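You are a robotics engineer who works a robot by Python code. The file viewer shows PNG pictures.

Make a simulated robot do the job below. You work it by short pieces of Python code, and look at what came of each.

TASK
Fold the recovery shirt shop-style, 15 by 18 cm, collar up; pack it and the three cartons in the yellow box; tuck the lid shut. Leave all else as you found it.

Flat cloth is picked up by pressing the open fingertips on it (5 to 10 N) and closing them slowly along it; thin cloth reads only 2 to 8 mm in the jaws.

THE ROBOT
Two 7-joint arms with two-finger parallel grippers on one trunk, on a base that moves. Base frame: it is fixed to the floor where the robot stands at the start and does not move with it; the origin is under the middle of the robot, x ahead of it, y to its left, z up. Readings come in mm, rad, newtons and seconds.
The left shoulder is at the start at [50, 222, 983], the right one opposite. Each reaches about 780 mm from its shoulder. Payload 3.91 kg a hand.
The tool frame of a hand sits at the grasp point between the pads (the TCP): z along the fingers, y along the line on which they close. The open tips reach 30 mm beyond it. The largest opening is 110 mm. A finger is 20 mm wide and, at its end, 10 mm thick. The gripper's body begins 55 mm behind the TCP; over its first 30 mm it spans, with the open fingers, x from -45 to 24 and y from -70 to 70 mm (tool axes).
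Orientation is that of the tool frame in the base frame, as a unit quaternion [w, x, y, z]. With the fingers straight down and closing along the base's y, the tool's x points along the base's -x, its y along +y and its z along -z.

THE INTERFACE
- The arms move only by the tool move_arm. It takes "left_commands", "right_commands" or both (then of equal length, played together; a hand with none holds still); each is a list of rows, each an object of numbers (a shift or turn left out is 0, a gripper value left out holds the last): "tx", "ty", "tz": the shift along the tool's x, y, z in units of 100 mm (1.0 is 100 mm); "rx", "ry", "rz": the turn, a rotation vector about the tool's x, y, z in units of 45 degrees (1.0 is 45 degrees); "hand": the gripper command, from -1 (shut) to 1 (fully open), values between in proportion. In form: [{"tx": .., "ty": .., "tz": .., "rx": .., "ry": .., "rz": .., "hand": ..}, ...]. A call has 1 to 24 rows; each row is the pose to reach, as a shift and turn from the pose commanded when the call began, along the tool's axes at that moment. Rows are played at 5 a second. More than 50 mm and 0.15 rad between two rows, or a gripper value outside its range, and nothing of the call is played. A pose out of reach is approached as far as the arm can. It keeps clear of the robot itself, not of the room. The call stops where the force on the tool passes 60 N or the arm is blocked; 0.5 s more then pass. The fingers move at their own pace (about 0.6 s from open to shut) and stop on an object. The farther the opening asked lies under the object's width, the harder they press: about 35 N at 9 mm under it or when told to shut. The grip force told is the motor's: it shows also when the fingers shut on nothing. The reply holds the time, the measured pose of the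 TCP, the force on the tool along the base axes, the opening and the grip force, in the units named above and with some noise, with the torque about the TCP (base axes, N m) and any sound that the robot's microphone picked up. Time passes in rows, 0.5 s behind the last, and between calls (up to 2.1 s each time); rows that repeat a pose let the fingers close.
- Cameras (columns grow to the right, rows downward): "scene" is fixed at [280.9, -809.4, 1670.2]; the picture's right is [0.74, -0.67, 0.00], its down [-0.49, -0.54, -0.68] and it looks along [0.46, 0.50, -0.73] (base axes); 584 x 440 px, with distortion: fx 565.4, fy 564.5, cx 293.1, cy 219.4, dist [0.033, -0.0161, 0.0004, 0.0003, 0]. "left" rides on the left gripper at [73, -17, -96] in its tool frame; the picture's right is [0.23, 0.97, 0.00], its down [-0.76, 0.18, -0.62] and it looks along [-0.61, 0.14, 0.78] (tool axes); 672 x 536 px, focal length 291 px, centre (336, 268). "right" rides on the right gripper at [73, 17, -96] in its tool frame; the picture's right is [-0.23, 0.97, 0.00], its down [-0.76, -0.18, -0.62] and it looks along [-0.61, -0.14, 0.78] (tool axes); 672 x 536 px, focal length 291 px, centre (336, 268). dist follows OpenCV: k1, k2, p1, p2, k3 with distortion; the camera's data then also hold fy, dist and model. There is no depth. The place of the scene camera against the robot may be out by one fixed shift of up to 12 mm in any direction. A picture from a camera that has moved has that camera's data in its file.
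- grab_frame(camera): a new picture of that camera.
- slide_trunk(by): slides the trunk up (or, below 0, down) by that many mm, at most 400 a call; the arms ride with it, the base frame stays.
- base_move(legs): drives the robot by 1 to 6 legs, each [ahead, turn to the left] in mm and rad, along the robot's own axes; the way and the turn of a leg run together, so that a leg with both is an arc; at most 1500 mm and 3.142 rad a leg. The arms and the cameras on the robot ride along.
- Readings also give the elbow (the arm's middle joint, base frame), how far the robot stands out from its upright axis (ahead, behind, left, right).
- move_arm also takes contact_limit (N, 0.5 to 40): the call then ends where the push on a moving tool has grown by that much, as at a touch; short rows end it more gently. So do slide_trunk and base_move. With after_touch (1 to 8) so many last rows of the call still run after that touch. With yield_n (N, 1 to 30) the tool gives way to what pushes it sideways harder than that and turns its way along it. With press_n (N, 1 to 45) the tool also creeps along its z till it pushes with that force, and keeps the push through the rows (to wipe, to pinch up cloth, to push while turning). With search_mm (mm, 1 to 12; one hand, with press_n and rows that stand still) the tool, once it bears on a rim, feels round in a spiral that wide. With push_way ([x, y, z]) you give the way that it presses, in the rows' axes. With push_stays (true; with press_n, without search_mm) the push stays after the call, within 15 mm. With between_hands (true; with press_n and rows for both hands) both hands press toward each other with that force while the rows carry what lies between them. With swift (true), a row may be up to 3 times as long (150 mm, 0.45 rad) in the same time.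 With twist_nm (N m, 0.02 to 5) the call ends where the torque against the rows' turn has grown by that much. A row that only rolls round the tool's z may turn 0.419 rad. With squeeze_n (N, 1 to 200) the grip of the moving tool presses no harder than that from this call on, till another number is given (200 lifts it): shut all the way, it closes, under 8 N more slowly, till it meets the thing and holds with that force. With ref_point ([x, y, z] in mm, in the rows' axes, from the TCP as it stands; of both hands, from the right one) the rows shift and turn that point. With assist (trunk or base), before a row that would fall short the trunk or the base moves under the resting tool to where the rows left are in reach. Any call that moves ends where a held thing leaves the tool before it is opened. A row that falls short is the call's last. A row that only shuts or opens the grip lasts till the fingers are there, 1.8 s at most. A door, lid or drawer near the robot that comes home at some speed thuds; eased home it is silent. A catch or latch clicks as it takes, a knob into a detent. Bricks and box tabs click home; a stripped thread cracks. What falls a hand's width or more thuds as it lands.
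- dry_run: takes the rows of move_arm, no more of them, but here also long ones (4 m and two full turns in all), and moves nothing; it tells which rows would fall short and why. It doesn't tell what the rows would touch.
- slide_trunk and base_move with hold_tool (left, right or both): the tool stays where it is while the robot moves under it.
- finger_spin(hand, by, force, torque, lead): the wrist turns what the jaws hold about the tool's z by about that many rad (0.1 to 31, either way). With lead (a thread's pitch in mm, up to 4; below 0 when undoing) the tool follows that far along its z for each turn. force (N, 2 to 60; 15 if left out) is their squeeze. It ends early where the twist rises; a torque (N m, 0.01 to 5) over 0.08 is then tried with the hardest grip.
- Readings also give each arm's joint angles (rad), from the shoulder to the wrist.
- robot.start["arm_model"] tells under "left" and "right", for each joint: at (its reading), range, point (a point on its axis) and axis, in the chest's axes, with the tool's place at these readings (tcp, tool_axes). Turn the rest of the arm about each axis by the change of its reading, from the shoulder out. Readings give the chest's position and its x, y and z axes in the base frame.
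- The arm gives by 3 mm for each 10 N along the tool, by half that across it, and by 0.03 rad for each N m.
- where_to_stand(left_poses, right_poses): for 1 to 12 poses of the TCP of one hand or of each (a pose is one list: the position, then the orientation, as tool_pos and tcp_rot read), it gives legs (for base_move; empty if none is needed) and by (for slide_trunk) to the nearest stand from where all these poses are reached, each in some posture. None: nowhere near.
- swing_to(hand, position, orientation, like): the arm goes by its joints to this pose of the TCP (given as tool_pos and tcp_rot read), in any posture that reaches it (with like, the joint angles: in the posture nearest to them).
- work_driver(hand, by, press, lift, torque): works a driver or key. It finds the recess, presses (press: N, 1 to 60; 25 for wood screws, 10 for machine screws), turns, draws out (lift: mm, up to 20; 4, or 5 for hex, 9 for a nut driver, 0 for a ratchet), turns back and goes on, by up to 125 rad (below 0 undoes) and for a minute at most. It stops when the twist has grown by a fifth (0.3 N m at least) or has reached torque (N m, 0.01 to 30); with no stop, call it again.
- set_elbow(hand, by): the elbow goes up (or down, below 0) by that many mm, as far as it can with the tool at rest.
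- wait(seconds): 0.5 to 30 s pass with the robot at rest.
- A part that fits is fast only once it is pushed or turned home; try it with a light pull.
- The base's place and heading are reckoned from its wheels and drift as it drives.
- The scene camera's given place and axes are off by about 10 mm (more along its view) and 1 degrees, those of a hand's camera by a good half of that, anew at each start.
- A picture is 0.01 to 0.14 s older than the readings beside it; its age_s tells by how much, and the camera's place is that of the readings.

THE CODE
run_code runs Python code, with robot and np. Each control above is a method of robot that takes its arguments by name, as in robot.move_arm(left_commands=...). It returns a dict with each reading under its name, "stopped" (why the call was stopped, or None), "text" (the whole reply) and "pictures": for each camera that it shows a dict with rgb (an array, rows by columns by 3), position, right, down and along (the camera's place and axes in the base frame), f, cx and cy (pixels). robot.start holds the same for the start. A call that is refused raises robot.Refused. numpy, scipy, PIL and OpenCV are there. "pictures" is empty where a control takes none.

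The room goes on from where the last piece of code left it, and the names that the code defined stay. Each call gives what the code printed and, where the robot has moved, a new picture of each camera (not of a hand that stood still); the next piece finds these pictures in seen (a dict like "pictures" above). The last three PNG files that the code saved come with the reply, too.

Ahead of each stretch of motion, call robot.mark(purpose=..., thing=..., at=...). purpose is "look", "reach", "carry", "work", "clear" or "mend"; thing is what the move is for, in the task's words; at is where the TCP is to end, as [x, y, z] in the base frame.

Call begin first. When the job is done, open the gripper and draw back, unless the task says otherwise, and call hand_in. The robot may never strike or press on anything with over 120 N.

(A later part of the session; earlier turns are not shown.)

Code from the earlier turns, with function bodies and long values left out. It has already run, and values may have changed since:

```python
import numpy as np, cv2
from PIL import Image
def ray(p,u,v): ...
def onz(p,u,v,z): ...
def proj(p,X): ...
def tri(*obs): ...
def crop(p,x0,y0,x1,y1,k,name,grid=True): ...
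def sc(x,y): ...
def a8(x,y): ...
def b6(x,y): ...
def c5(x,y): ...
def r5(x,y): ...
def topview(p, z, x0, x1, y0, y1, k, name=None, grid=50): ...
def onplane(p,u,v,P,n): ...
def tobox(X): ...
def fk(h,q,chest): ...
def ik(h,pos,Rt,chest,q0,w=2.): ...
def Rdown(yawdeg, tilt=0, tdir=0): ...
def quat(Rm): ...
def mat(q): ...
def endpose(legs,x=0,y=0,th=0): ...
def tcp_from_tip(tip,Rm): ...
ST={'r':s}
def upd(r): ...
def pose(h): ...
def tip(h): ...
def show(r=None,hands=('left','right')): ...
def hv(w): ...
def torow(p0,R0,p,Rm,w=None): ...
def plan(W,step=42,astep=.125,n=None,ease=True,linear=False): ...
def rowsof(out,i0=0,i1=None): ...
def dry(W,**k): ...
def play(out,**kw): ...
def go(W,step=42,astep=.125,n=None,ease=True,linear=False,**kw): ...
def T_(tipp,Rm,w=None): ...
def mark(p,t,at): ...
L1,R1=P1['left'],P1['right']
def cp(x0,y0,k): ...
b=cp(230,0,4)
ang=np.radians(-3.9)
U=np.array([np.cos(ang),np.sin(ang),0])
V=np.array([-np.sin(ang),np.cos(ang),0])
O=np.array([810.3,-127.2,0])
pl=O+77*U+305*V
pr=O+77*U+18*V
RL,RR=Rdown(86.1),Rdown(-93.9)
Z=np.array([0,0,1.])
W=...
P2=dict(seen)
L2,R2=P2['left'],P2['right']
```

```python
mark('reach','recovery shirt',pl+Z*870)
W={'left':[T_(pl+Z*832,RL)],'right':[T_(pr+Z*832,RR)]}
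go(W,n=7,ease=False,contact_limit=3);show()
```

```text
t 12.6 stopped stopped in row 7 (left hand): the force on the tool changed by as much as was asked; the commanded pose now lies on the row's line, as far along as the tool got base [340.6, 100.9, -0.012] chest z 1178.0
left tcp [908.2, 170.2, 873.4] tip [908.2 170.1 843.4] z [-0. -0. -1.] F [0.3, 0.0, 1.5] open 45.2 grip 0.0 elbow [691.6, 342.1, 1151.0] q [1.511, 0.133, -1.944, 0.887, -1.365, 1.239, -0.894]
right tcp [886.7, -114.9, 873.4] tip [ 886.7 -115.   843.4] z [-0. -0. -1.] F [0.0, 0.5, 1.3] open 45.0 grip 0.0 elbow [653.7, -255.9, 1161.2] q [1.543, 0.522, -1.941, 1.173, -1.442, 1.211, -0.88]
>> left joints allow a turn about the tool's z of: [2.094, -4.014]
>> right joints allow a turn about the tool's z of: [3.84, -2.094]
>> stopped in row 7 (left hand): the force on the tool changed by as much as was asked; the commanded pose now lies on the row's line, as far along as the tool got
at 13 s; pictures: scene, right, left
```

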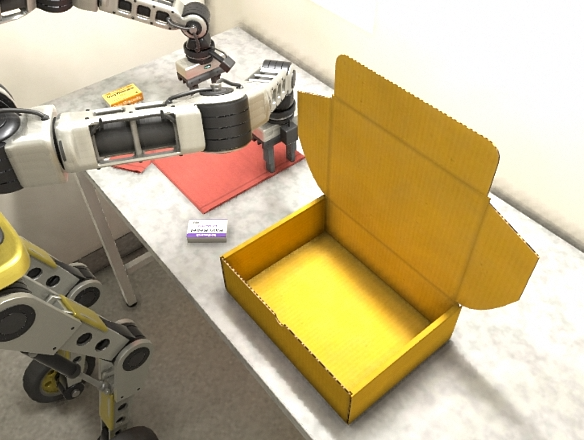

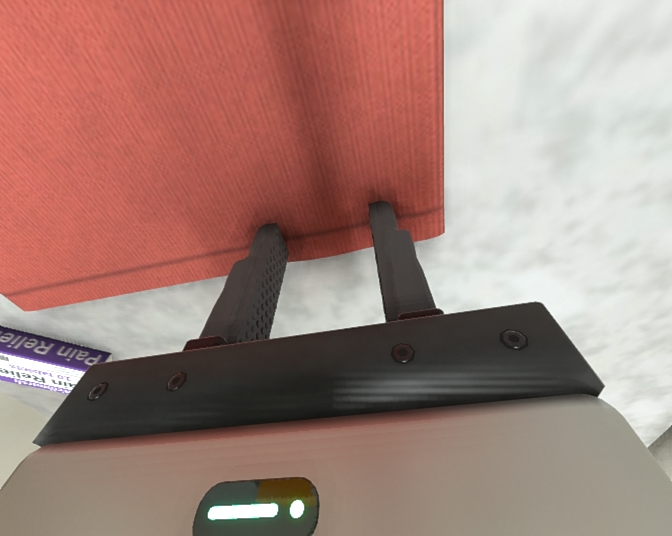

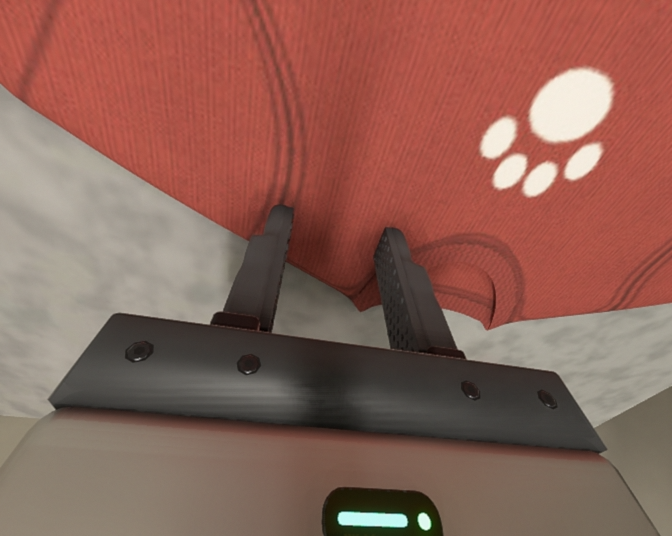

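```python
def pinch(hands,w0,n=8,f=8,pre=3):
    rows=[{'hand':hv(w0)}]*pre+[{'hand':hv(w)} for w in np.linspace(w0,0,n+1)[1:]]+[{'hand':-1.}]
    r=upd(robot.move_arm(**{h+'_commands':rows for h in hands},press_n=f))
    for h in hands: ST[h+'_w']=0
    return r
mark('work','recovery shirt',pl+Z*872)
pinch(('left','right'),45);show()
```

```text
t 25.9 stopped None base [340.6, 101.0, -0.012] chest z 1177.5
left tcp [906.6, 169.6, 872.3] tip [906.7 169.6 842.3] z [ 0. -0. -1.] F [1.1, 0.0, 6.7] open 3.7 grip 35.6 elbow [691.4, 341.6, 1152.9] q [1.51, 0.136, -1.943, 0.897, -1.374, 1.232, -0.888]
right tcp [887.5, -114.3, 872.2] tip [ 887.6 -114.2  842.2] z [ 0.  0. -1.] F [-1.6, -0.1, 8.3] open 5.8 grip 4.0 elbow [655.2, -256.8, 1162.3] q [1.536, 0.522, -1.932, 1.169, -1.443, 1.208, -0.894]
>> left joints allow a turn about the tool's z of: [2.094, -4.014]
>> right joints allow a turn about the tool's z of: [3.84, -2.094]
at 26 s; pictures: scene, right, left
```

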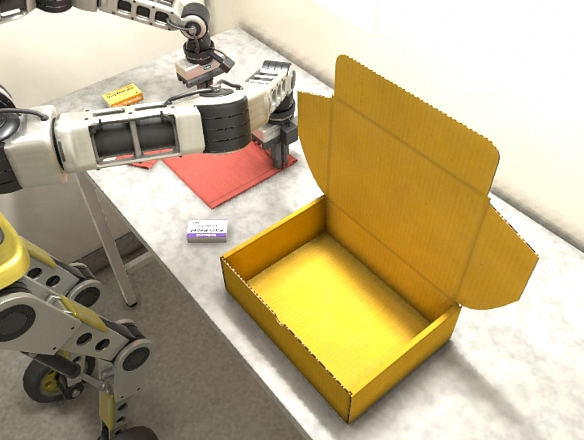

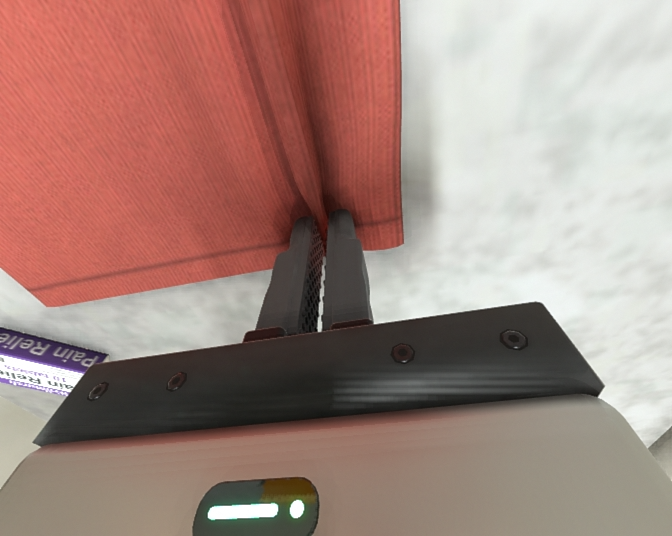

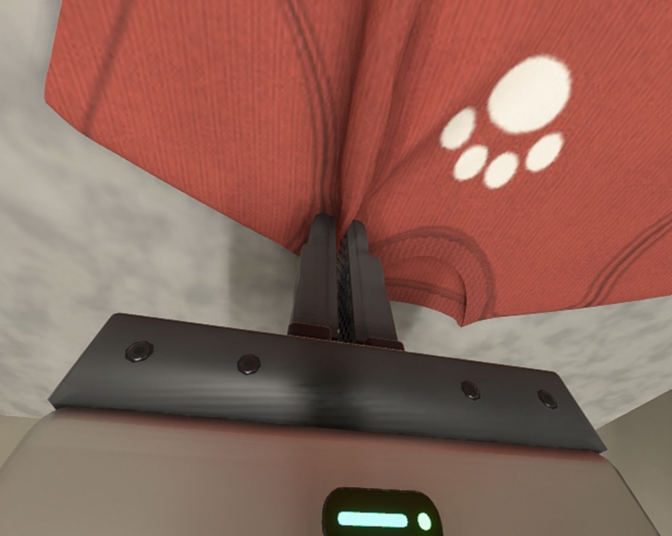

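```python
fr=robot.grab_frame(camera='right');print(fr.keys());print(fr['text'])
crop(seen['right'],240,120,420,300,5,'a.png');crop(seen['left'],250,120,430,300,5,'b.png')
```

```text
dict_keys(['stopped', 'text', 'taken', 'pictures'])
taken
at 26 s; pictures: a.png, b.png
```

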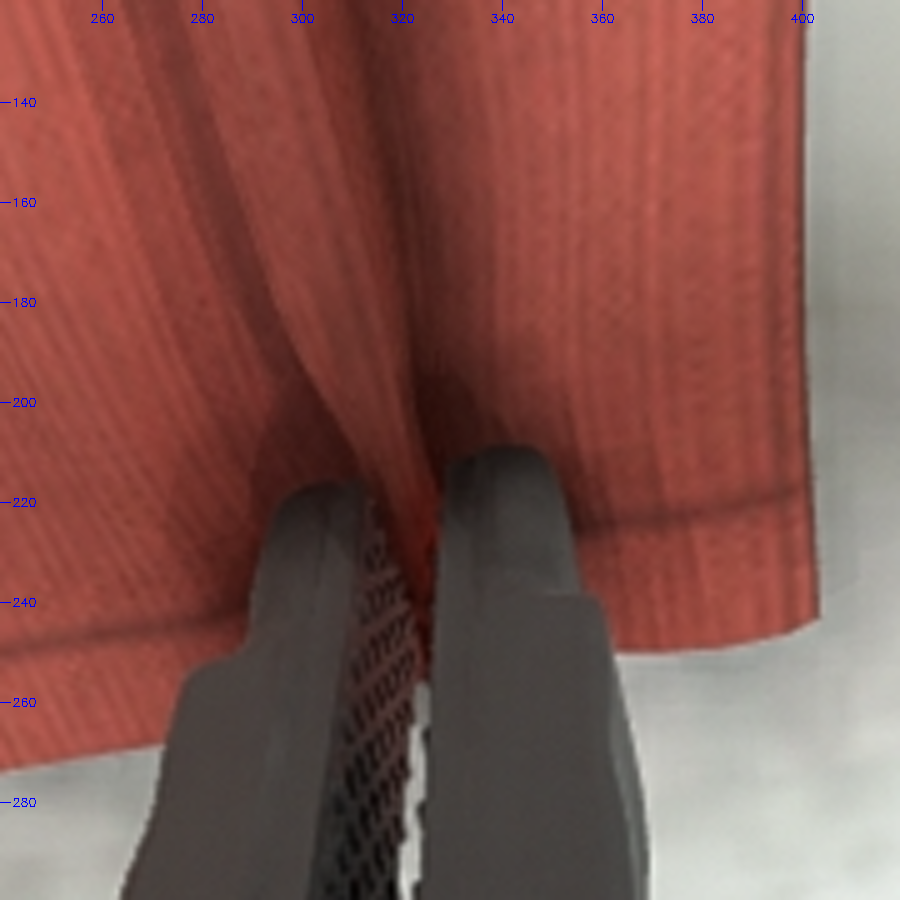

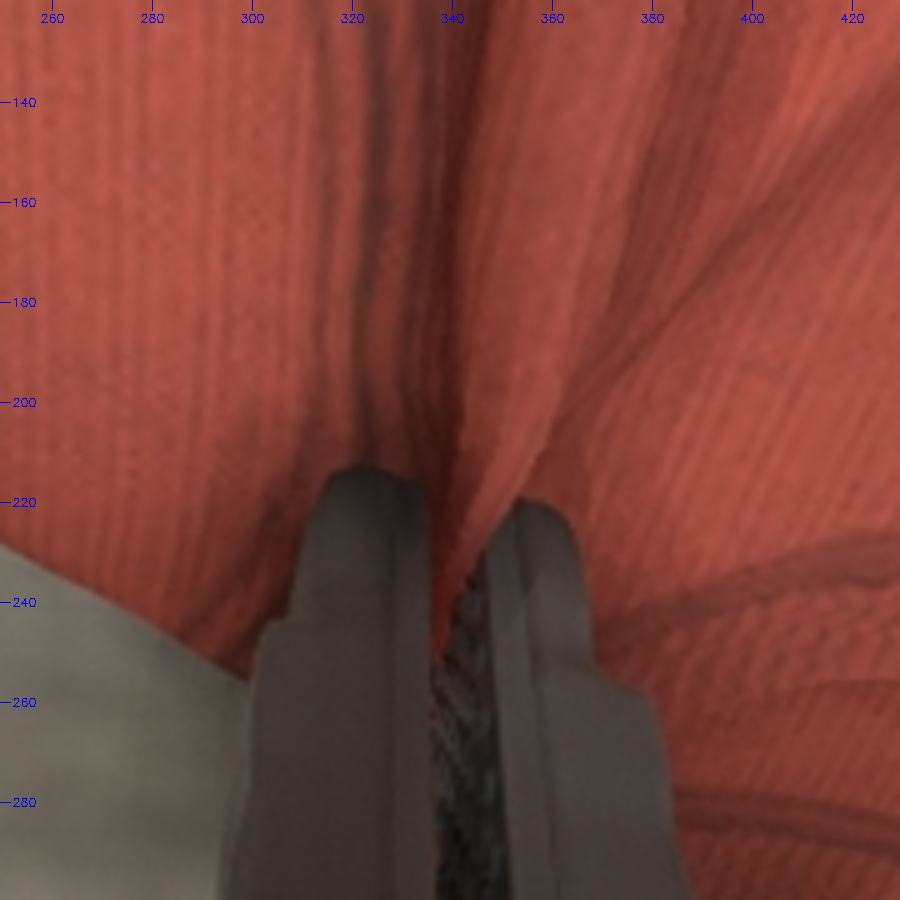

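```python
tl,tr=tip('left'),tip('right');tl[2]=tr[2]=0
def both(du,dv,z,t,w=0): return (T_(tl+U*du+V*dv+Z*z,Rdown(86.1,t,-3.9),w),T_(tr+U*du+V*dv+Z*z,Rdown(-93.9,t,-3.9),w))
def BW(l): x=[both(*a) for a in l];return {'left':[a[0] for a in x],'right':[a[1] for a in x]}
W=BW([(0,2,865,0),(10,20,950,8),(35,40,1060,22),(55,45,1148,35)])
dry(W,step=28)
mark('work','recovery shirt',W['left'][-1][0])
go(W,step=28);show()
```

```text
rows 13 every row is in reach
t 29.0 stopped None base [340.6, 101.0, -0.012] chest z 1178.0
left tcp [950.6, 212.3, 1168.4] tip [ 967.7  211.1 1143.7] z [ 0.57 -0.04 -0.82] F [-0.7, -0.2, -0.4] open 3.6 grip 35.3 elbow [645.4, 428.2, 1304.4] q [2.066, 0.436, -1.848, 1.358, -1.58, 1.208, -0.684]
right tcp [927.1, -71.2, 1168.5] tip [ 944.3  -72.5 1143.9] z [ 0.57 -0.04 -0.82] F [0.7, -0.1, -0.3] open 3.4 grip 35.6 elbow [617.2, -268.1, 1298.9] q [2.072, 0.581, -1.822, 1.494, -1.663, 1.285, -0.585]
>> left joints allow a turn about the tool's z of: [2.269, -3.665]
>> right joints allow a turn about the tool's z of: [3.491, -2.269]
at 29 s; pictures: scene, right, left
```

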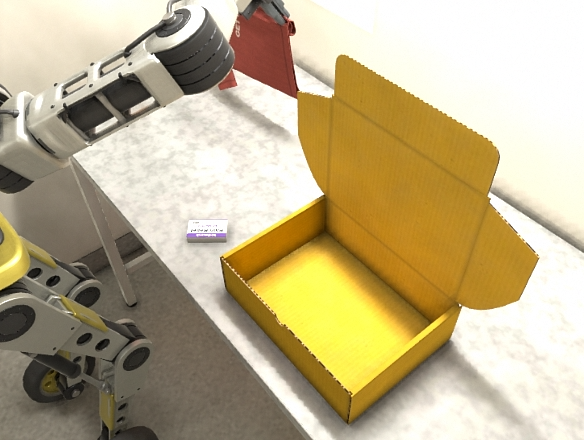

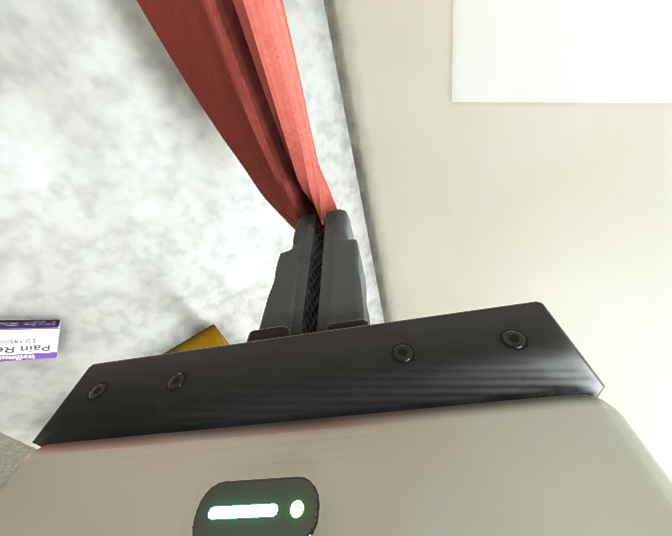

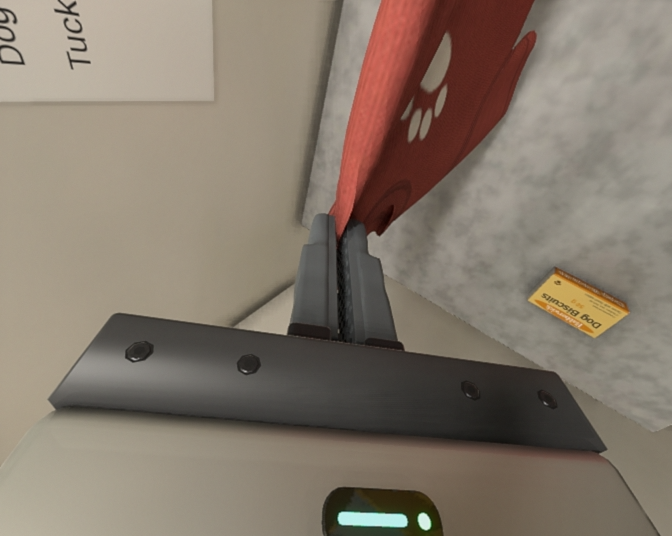

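```python
P3=dict(seen)
crop(seen['scene'],190,0,340,130,8,'a.png');crop(seen['left'],300,0,600,260,4,'b.png')
print(tri((P3['scene'],219,89),(P3['left'],533,31)),tri((P3['scene'],237,85),(P3['left'],533,31)))
print(onplane(P3['left'],213,101,np.array([1185,0,0.]),U),onplane(P3['right'],453,101,np.array([1185,0,0.]),U))
```

```text
(array([923. , 113.5, 924.5]), [26.8, 26.8]) (array([942.2, 103.8, 924.2]), [5.6, 5.6])
[1198.84862608  203.13897637 1036.9117489 ] [1178.26869148  -98.73839579 1028.90398631]
at 29 s; pictures: a.png, b.png
```

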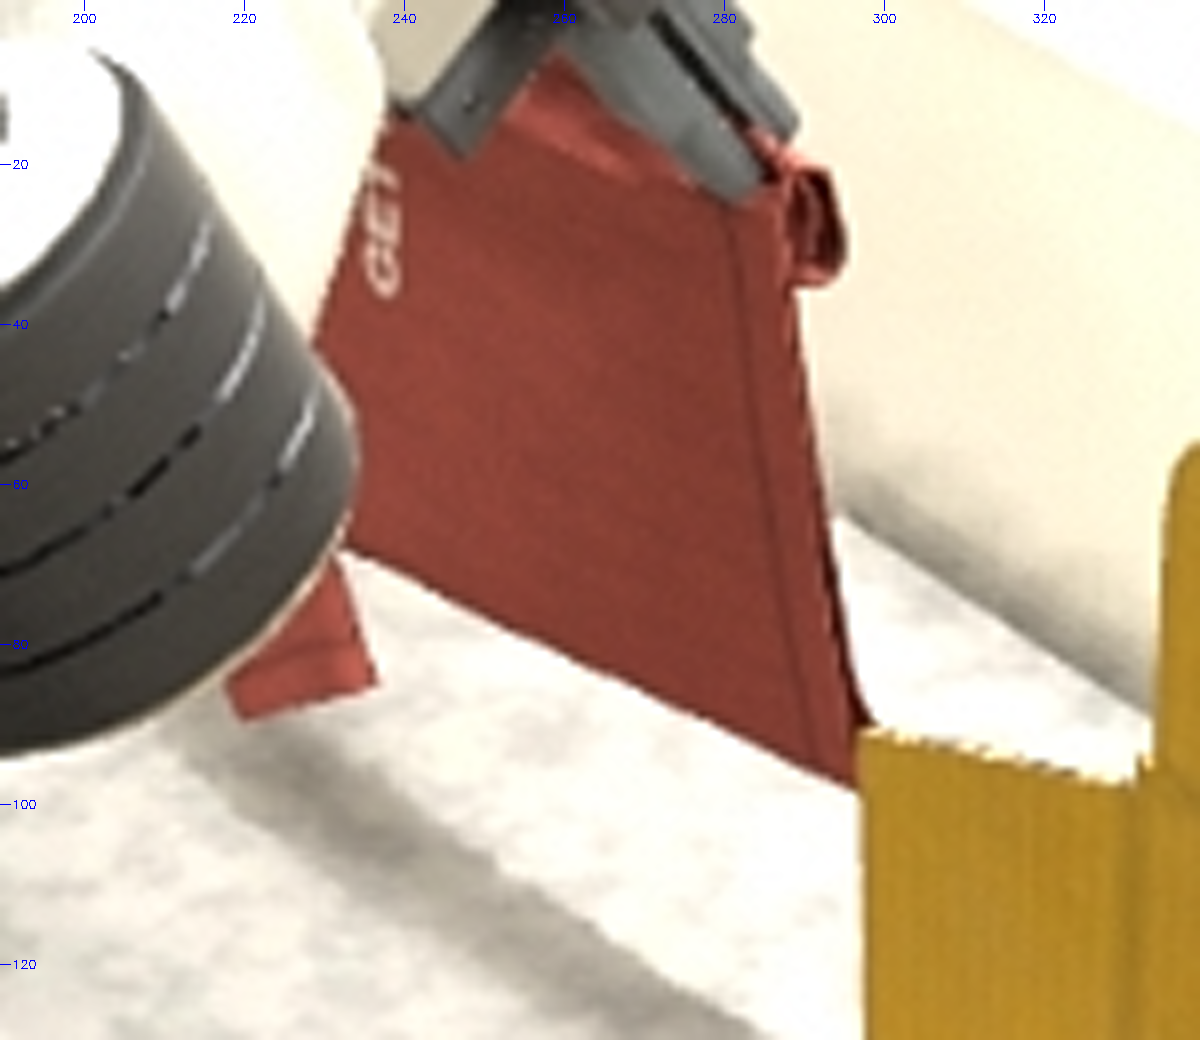

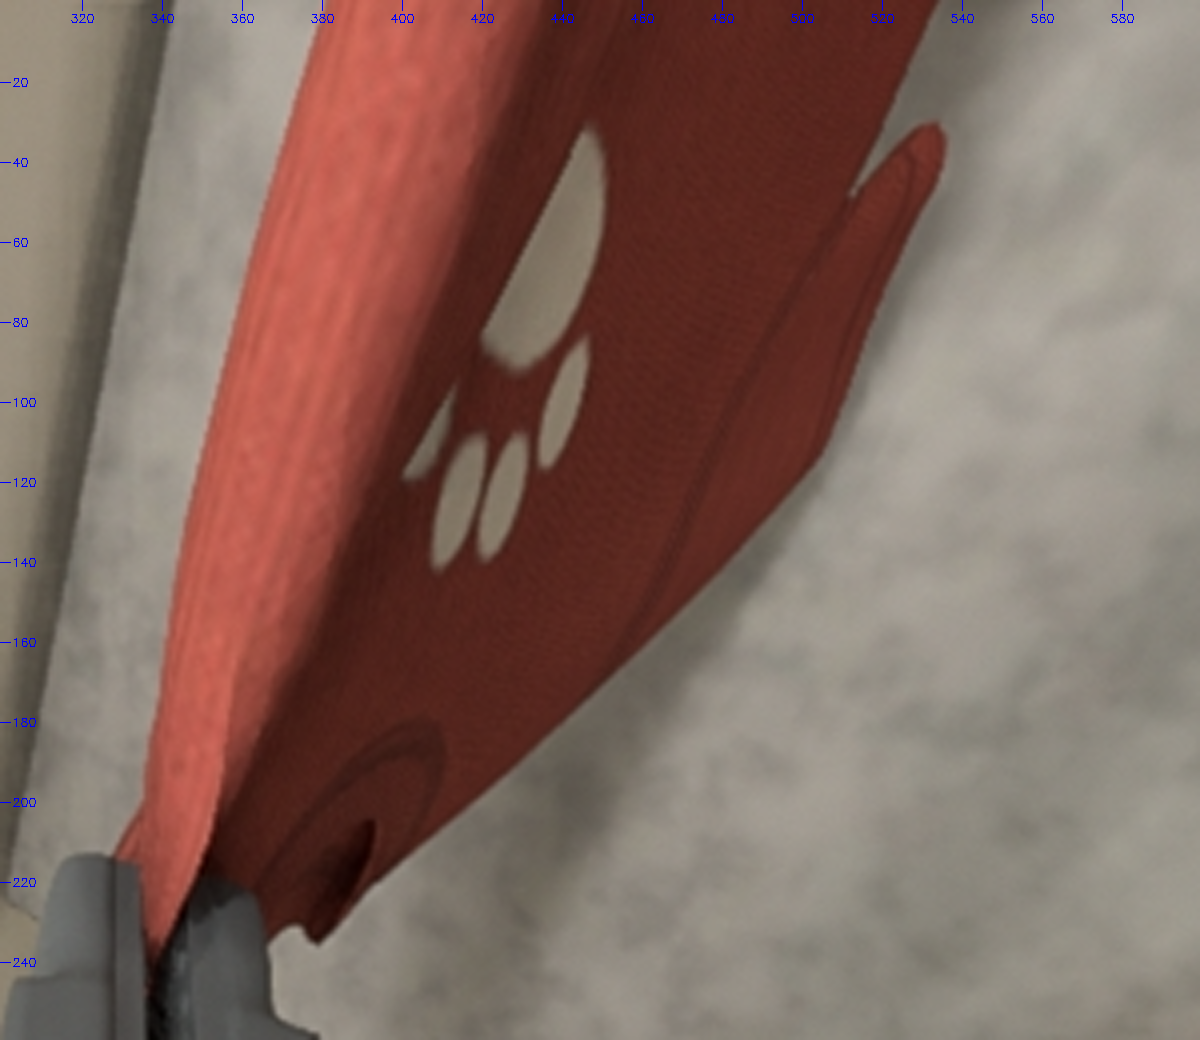

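```python
print(tri((P3['scene'],219,89),(P3['left'],505,113)), tri((P3['scene'],232,68),(P3['left'],512,49)))
W=BW([(110,45,1140,38),(105,45,1120,38),(20,45,1078,35),(-60,45,1015,32),(-150,45,935,28),(-215,45,878,25),(-243,45,853,25)])
dry(W,step=28);print(W['left'][-1][0],W['right'][-1][0])
```

```text
(array([936.6, 165.1, 885.1]), [9.1, 9.1]) (array([945.3, 120.3, 960.2]), [6.5, 6.5])
rows 20 every row is in reach
[654.69993297 231.83914323 880.18923361] [635.56164926 -51.93189196 880.18923361]
at 31 s; pictures: scene
```

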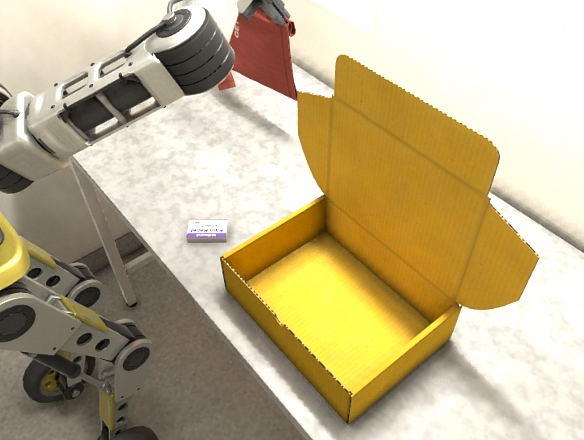

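```python
def grab(c): return robot.grab_frame(camera=c)['pictures'][c]
gs,gl=grab('scene'),grab('left')
crop(gs,190,0,340,130,6,'a.png');crop(gl,300,0,600,260,3,'b.png')
```

```text
at 33 s; pictures: a.png, b.png
```

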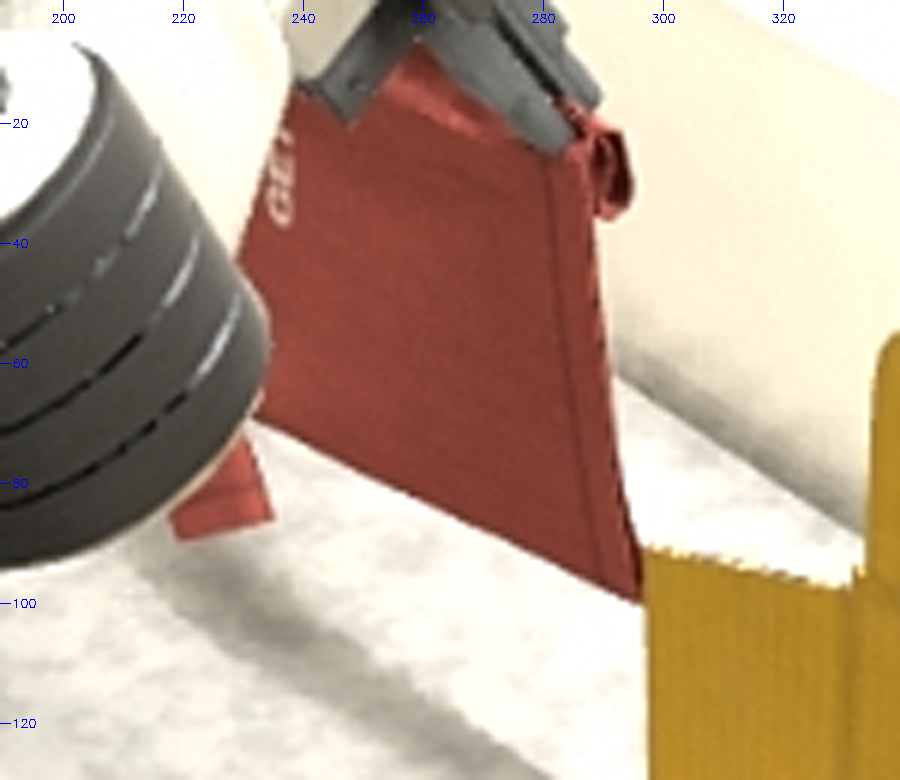

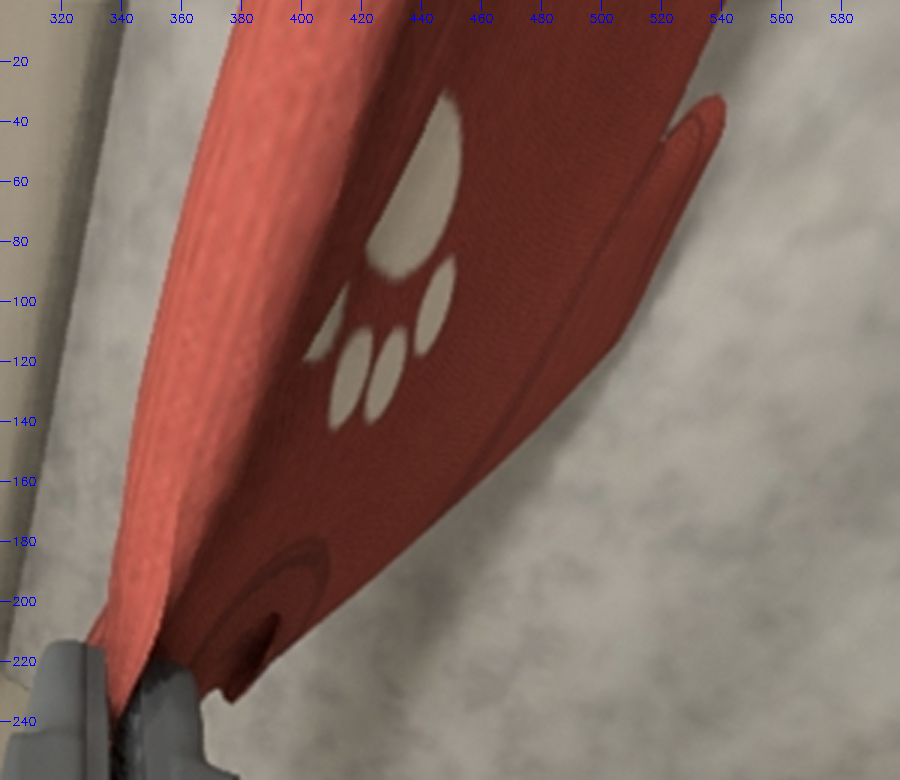

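```python
W=BW([(92,42,1132,36),(80,40,1116,36),(5,35,1078,34),(-70,30,1015,31),(-110,28,978,29)])
mark('work','recovery shirt',BW([(-243,28,853,25)])['left'][-1][0])
go(W,step=22);show()
```

```text
t 36.7 stopped None base [340.6, 101.0, -0.012] chest z 1177.8
left tcp [782.0, 207.3, 1004.9] tip [796.3 206.4 978.6] z [ 0.48 -0.03 -0.88] F [-0.8, -0.4, 1.1] open 3.6 grip 34.9 elbow [637.1, 479.8, 1271.1] q [1.976, 0.607, -2.035, 2.14, -1.936, 1.162, 0.003]
right tcp [765.5, -78.6, 1003.1] tip [779.9 -79.6 976.8] z [ 0.48 -0.03 -0.88] F [-1.0, -0.5, 0.2] open 3.1 grip 34.7 elbow [583.5, -337.3, 1238.9] q [1.92, 0.869, -1.99, 2.257, -2.009, 1.26, -0.038]
>> left joints allow a turn about the tool's z of: [3.142, -3.142]
>> right joints allow a turn about the tool's z of: [3.142, -3.142]
at 37 s; pictures: scene, right, left
```

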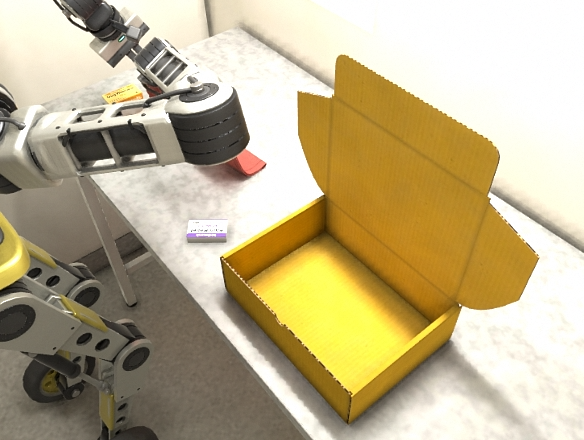

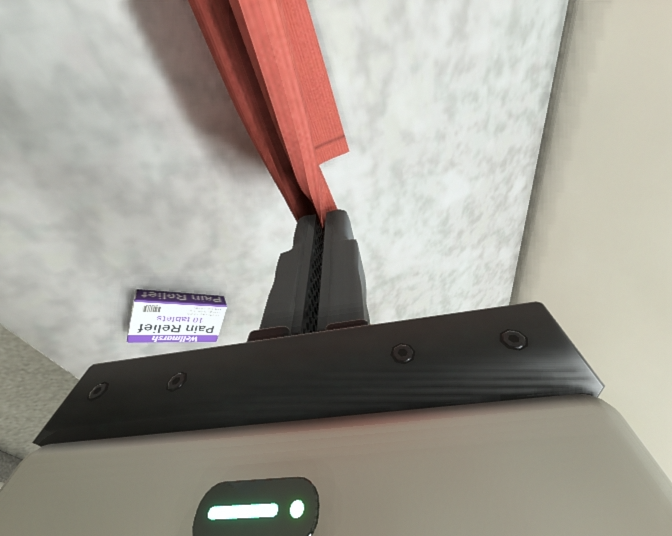

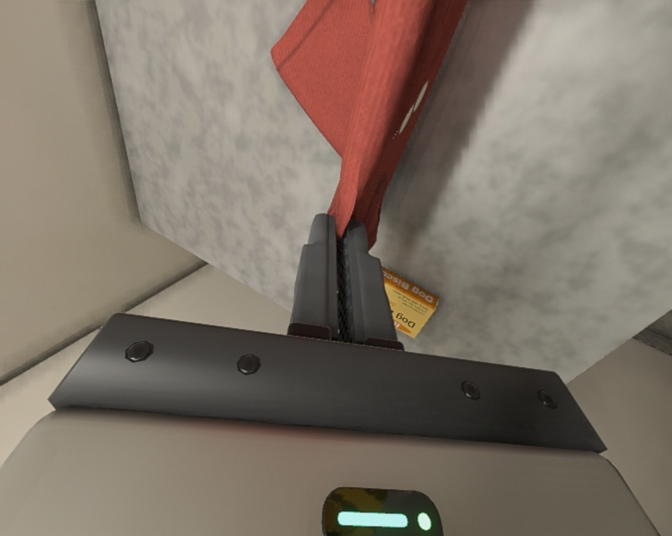

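```python
print(onz(seen['left'],271,52,843),onz(seen['right'],349,151,843))
W=BW([(-160,28,930,27),(-215,28,878,25),(-243,28,853,25)])
go(W,step=22);show()
```

```text
[946.5210087  145.61370718 843.        ] [862.78733844 -96.87765095 843.        ]
t 39.3 stopped None base [340.6, 101.0, -0.012] chest z 1177.6
left tcp [661.7, 213.9, 883.0] tip [674.5 213.  855.9] z [ 0.43 -0.03 -0.9 ] F [-0.3, -0.1, -0.2] open 3.6 grip 34.6 elbow [662.2, 464.8, 1186.6] q [1.656, 0.543, -2.224, 2.419, -2.438, 1.3, 0.48]
right tcp [652.1, -70.0, 894.5] tip [664.9 -70.8 867.4] z [ 0.43 -0.03 -0.9 ] F [-0.1, 1.2, -0.2] open 3.1 grip 35.2 elbow [602.2, -330.1, 1172.7] q [1.606, 0.833, -2.18, 2.513, -2.487, 1.353, 0.372]
>> right hand out of reach, approached as far as the arm can: row 9 (row 9: joint 4 at its end (1 is at the shoulder); short by 15.0 mm and 0.0 rad)
>> left joints allow a turn about the tool's z of: [3.84, -3.491]
>> right joints allow a turn about the tool's z of: [3.491, -3.665]
at 39 s; pictures: scene, right, left
```

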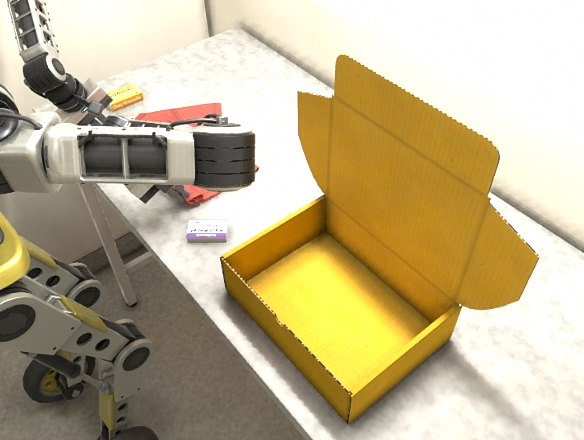

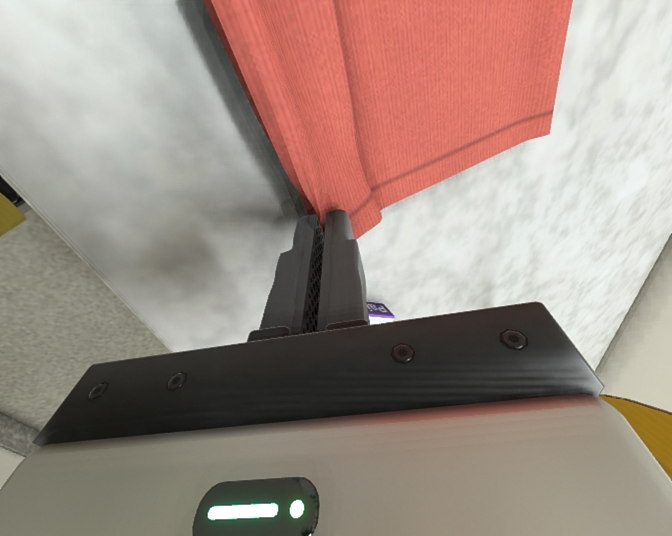

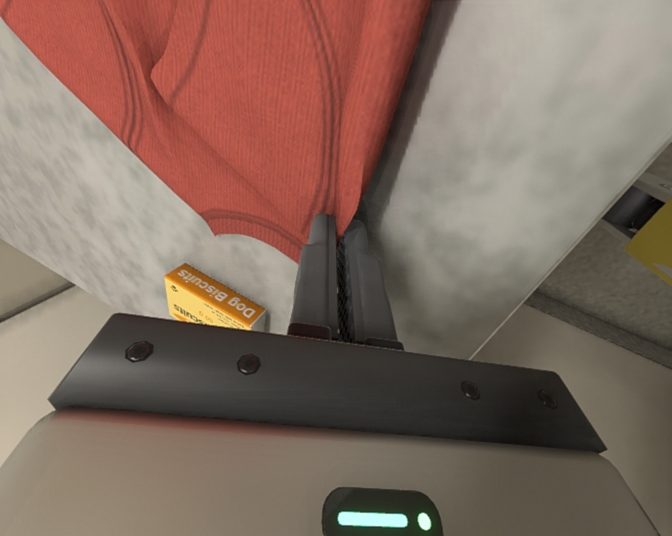

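```python
W=BW([(-242,28,851,15)])
d=dry(W,step=10,astep=.08)
if 'every row' in d['text']:
    go(W,step=10,astep=.08);show()
```

```text
rows 4 every row is in reach
t 40.9 stopped None base [340.6, 101.0, -0.012] chest z 1177.8
left tcp [657.2, 213.4, 881.8] tip [664.9 212.8 852.8] z [ 0.26 -0.02 -0.97] F [-0.6, -0.6, -0.3] open 3.6 grip 35.5 elbow [657.6, 468.2, 1201.9] q [1.698, 0.571, -2.183, 2.344, -2.168, 1.176, 0.304]
right tcp [641.5, -67.4, 880.7] tip [649.1 -67.9 851.7] z [ 0.25 -0.02 -0.97] F [-0.3, -0.1, 0.1] open 3.1 grip 35.1 elbow [603.2, -327.7, 1177.9] q [1.628, 0.826, -2.171, 2.438, -2.257, 1.244, 0.257]
>> left joints allow a turn about the tool's z of: [3.665, -3.491]
>> right joints allow a turn about the tool's z of: [3.665, -3.491]
at 41 s; pictures: scene, right, left
```

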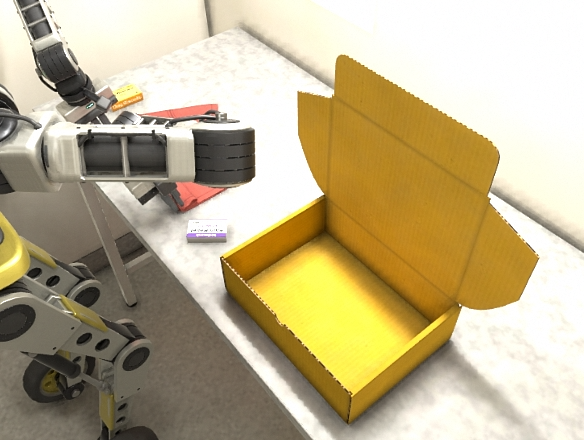

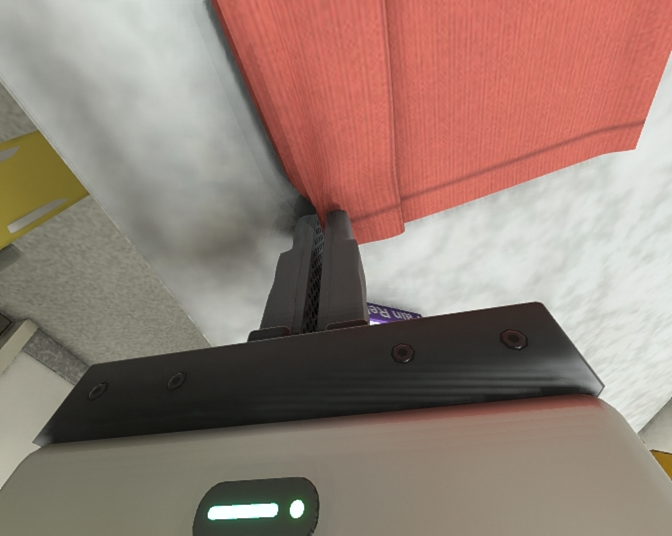

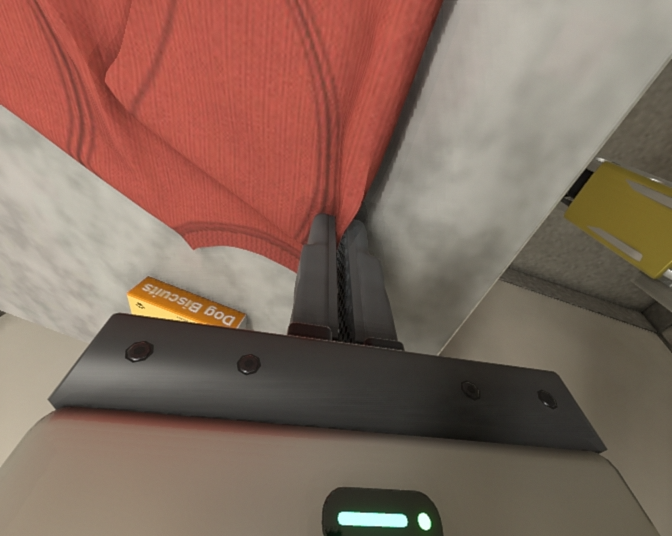

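```python
mark('clear','recovery shirt',[780,200,1060])
W=BW([(-243,28,853,15,26)]);go(W,n=1,ease=False)
W=BW([(-250,28,885,15,34),(-200,24,985,8,36),(-110,20,1040,0,36)])
go(W);show()
P4=dict(seen)
```

```text
t 42.7 stopped None base [340.7, 101.0, -0.012] chest z 1178.3
left tcp [653.4, 216.8, 939.5] tip [660.2 216.4 910.3] z [ 0.23 -0.01 -0.97] F [0.3, 0.1, -0.2] open 34.6 grip 0.0 elbow [642.2, 478.0, 1240.3] q [1.864, 0.618, -2.096, 2.417, -1.922, 1.204, 0.225]
right tcp [634.8, -69.5, 905.7] tip [642.7 -70.1 876.8] z [ 0.26 -0.02 -0.96] F [0.8, 0.1, -0.1] open 34.2 grip 0.2 elbow [597.9, -336.3, 1189.0] q [1.688, 0.859, -2.14, 2.512, -2.199, 1.29, 0.267]
>> right hand out of reach, approached as far as the arm can: row 2 (row 2: joint 4 at its end (1 is at the shoulder); short by 33.0 mm and 0.017 rad)
>> left joints allow a turn about the tool's z of: [3.491, -2.967]
>> right joints allow a turn about the tool's z of: [2.967, -3.491]
at 43 s; pictures: scene, right, left
```

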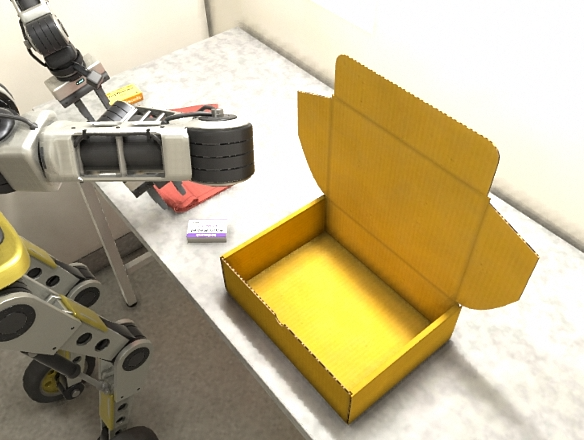

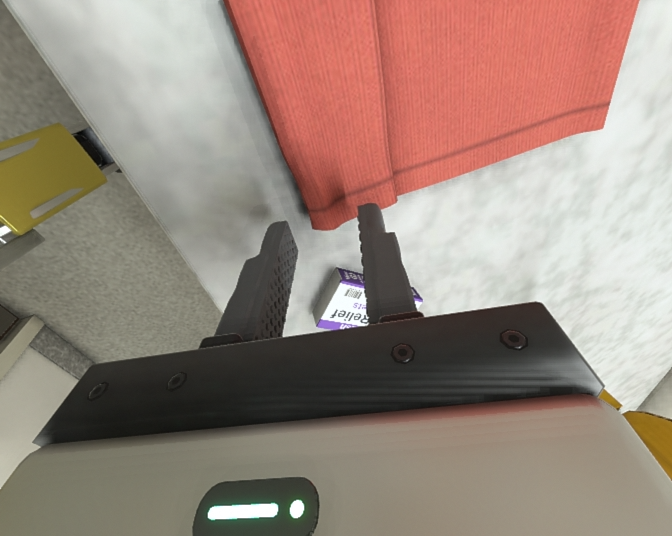

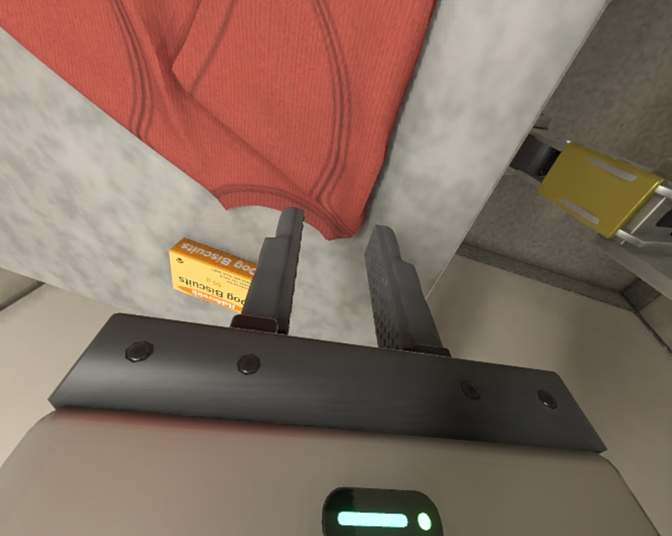

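```python
P4=dict(seen)
def tv2(P,z,x0,x1,y0,y1,k,name='c.png',cams=('left','right')):
    Image.fromarray(np.hstack([topview(P[c],z,x0,x1,y0,y1,k) for c in cams])).save(name)
tv2(P4,846,600,1000,-150,330,2)
```

```text
at 43 s; pictures: c.png
```

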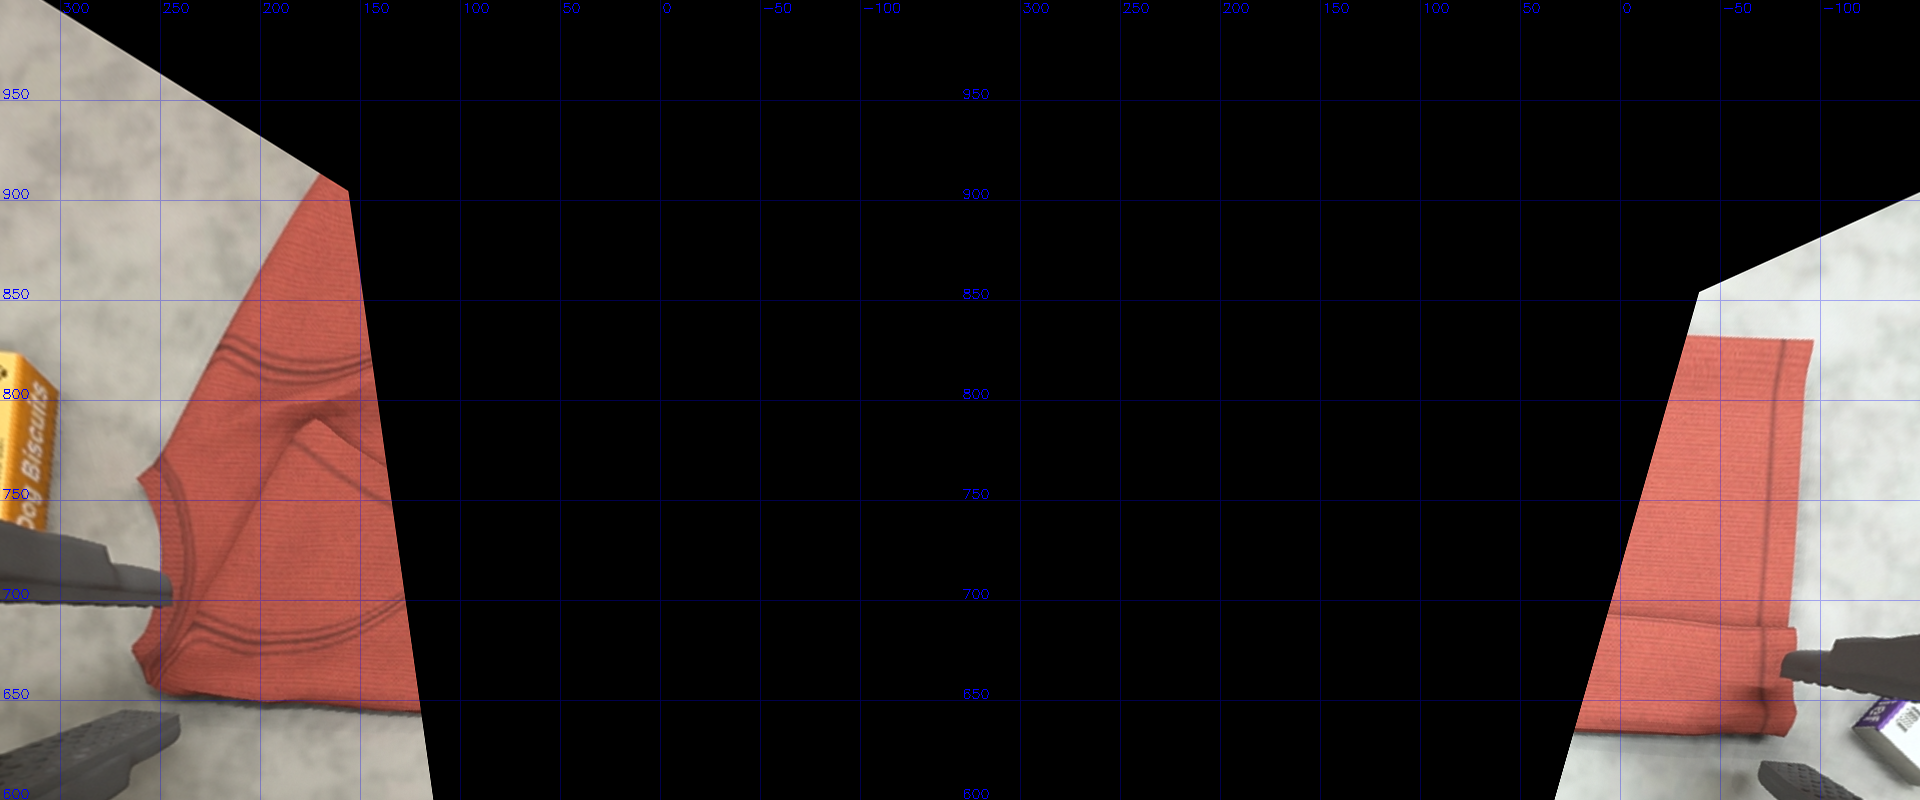

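```python
def run(W,force=False,**k):
    kk={a:k[a] for a in ('step','astep','n','ease','linear') if a in k}
    d=dry(W,**kk)
    if 'every row is in reach' in d['text'] or force:
        go(W,**k);show();return True
    return False
mark('reach','recovery shirt',[915,160,872])
W={'left':[T_([715,205,965],Rdown(86.1,6),36),T_([800,190,1030],Rdown(86.1),36)],'right':[T_([695,-68,925],Rdown(-93.9,6),36),T_([770,-70,1030],Rdown(-93.9),36)]}
run(W)
```

```text
rows 7 every row is in reach
t 44.6 stopped None base [340.6, 101.0, -0.012] chest z 1177.9
left tcp [798.7, 189.7, 1058.4] tip [ 798.9  189.6 1028.4] z [ 0.01 -0.   -1.  ] F [-0.5, 0.4, -0.1] open 35.9 grip 0.1 elbow [652.7, 439.1, 1276.2] q [1.963, 0.464, -1.864, 1.63, -1.227, 1.443, -0.536]
right tcp [772.2, -69.7, 1061.2] tip [ 771.9  -69.7 1031.2] z [-0.01 -0.   -1.  ] F [0.4, -0.4, 0.1] open 36.6 grip 0.0 elbow [607.2, -303.5, 1267.9] q [1.974, 0.724, -1.847, 1.81, -1.274, 1.506, -0.487]
>> left joints allow a turn about the tool's z of: [2.443, -3.84]
>> right joints allow a turn about the tool's z of: [3.665, -2.443]
at 45 s; pictures: scene, right, left
```

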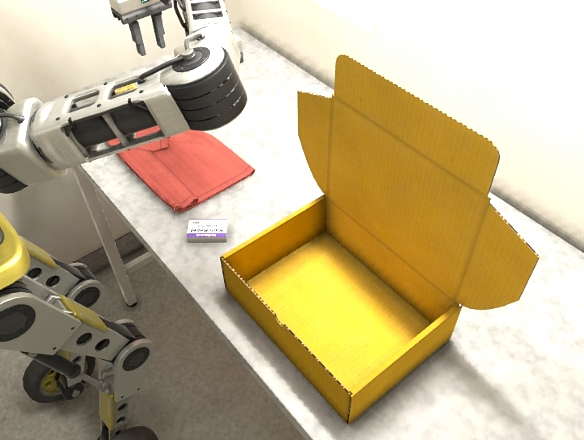

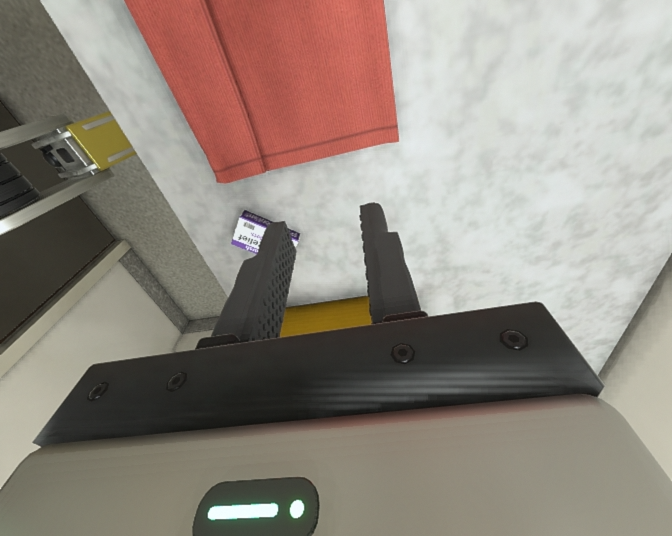

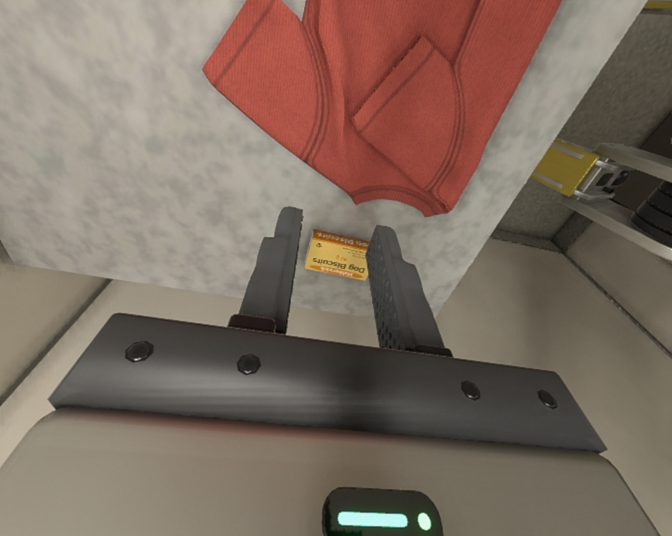

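```python
P5=dict(seen)
def merged(P,z,x0,x1,y0,y1,k,ys,name='c.png'):
    a=topview(P['left'],z,x0,x1,y0,y1,k);b=topview(P['right'],z,x0,x1,y0,y1,k);c=int((y1-ys)*k)
    a[:,c:]=b[:,c:];Image.fromarray(a).save(name)
merged(P5,844,600,970,-130,310,3.5,55)
crop(P5['left'],180,0,580,240,4,'a.png')
print('hem f',tri((P5['right'],398,141),(P4['right'],604,129)),'hem fold',tri((P5['right'],218,183),(P4['right'],312,229)))
print('collar',tri((P5['left'],356,205),(P4['left'],225,210)),tri((P5['left'],425,217),(P4['left'],328,240)))
```

```text
hem f (array([828. , -95.6, 848.7]), [0.4, 0.4]) hem fold (array([631.2, -82.7, 846.5]), [0.7, 0.7])
collar (array([764.4, 264.3, 841.3]), [0.7, 0.7]) (array([676.9, 269.3, 836.2]), [1.2, 1.2])
at 45 s; pictures: c.png, a.png
```

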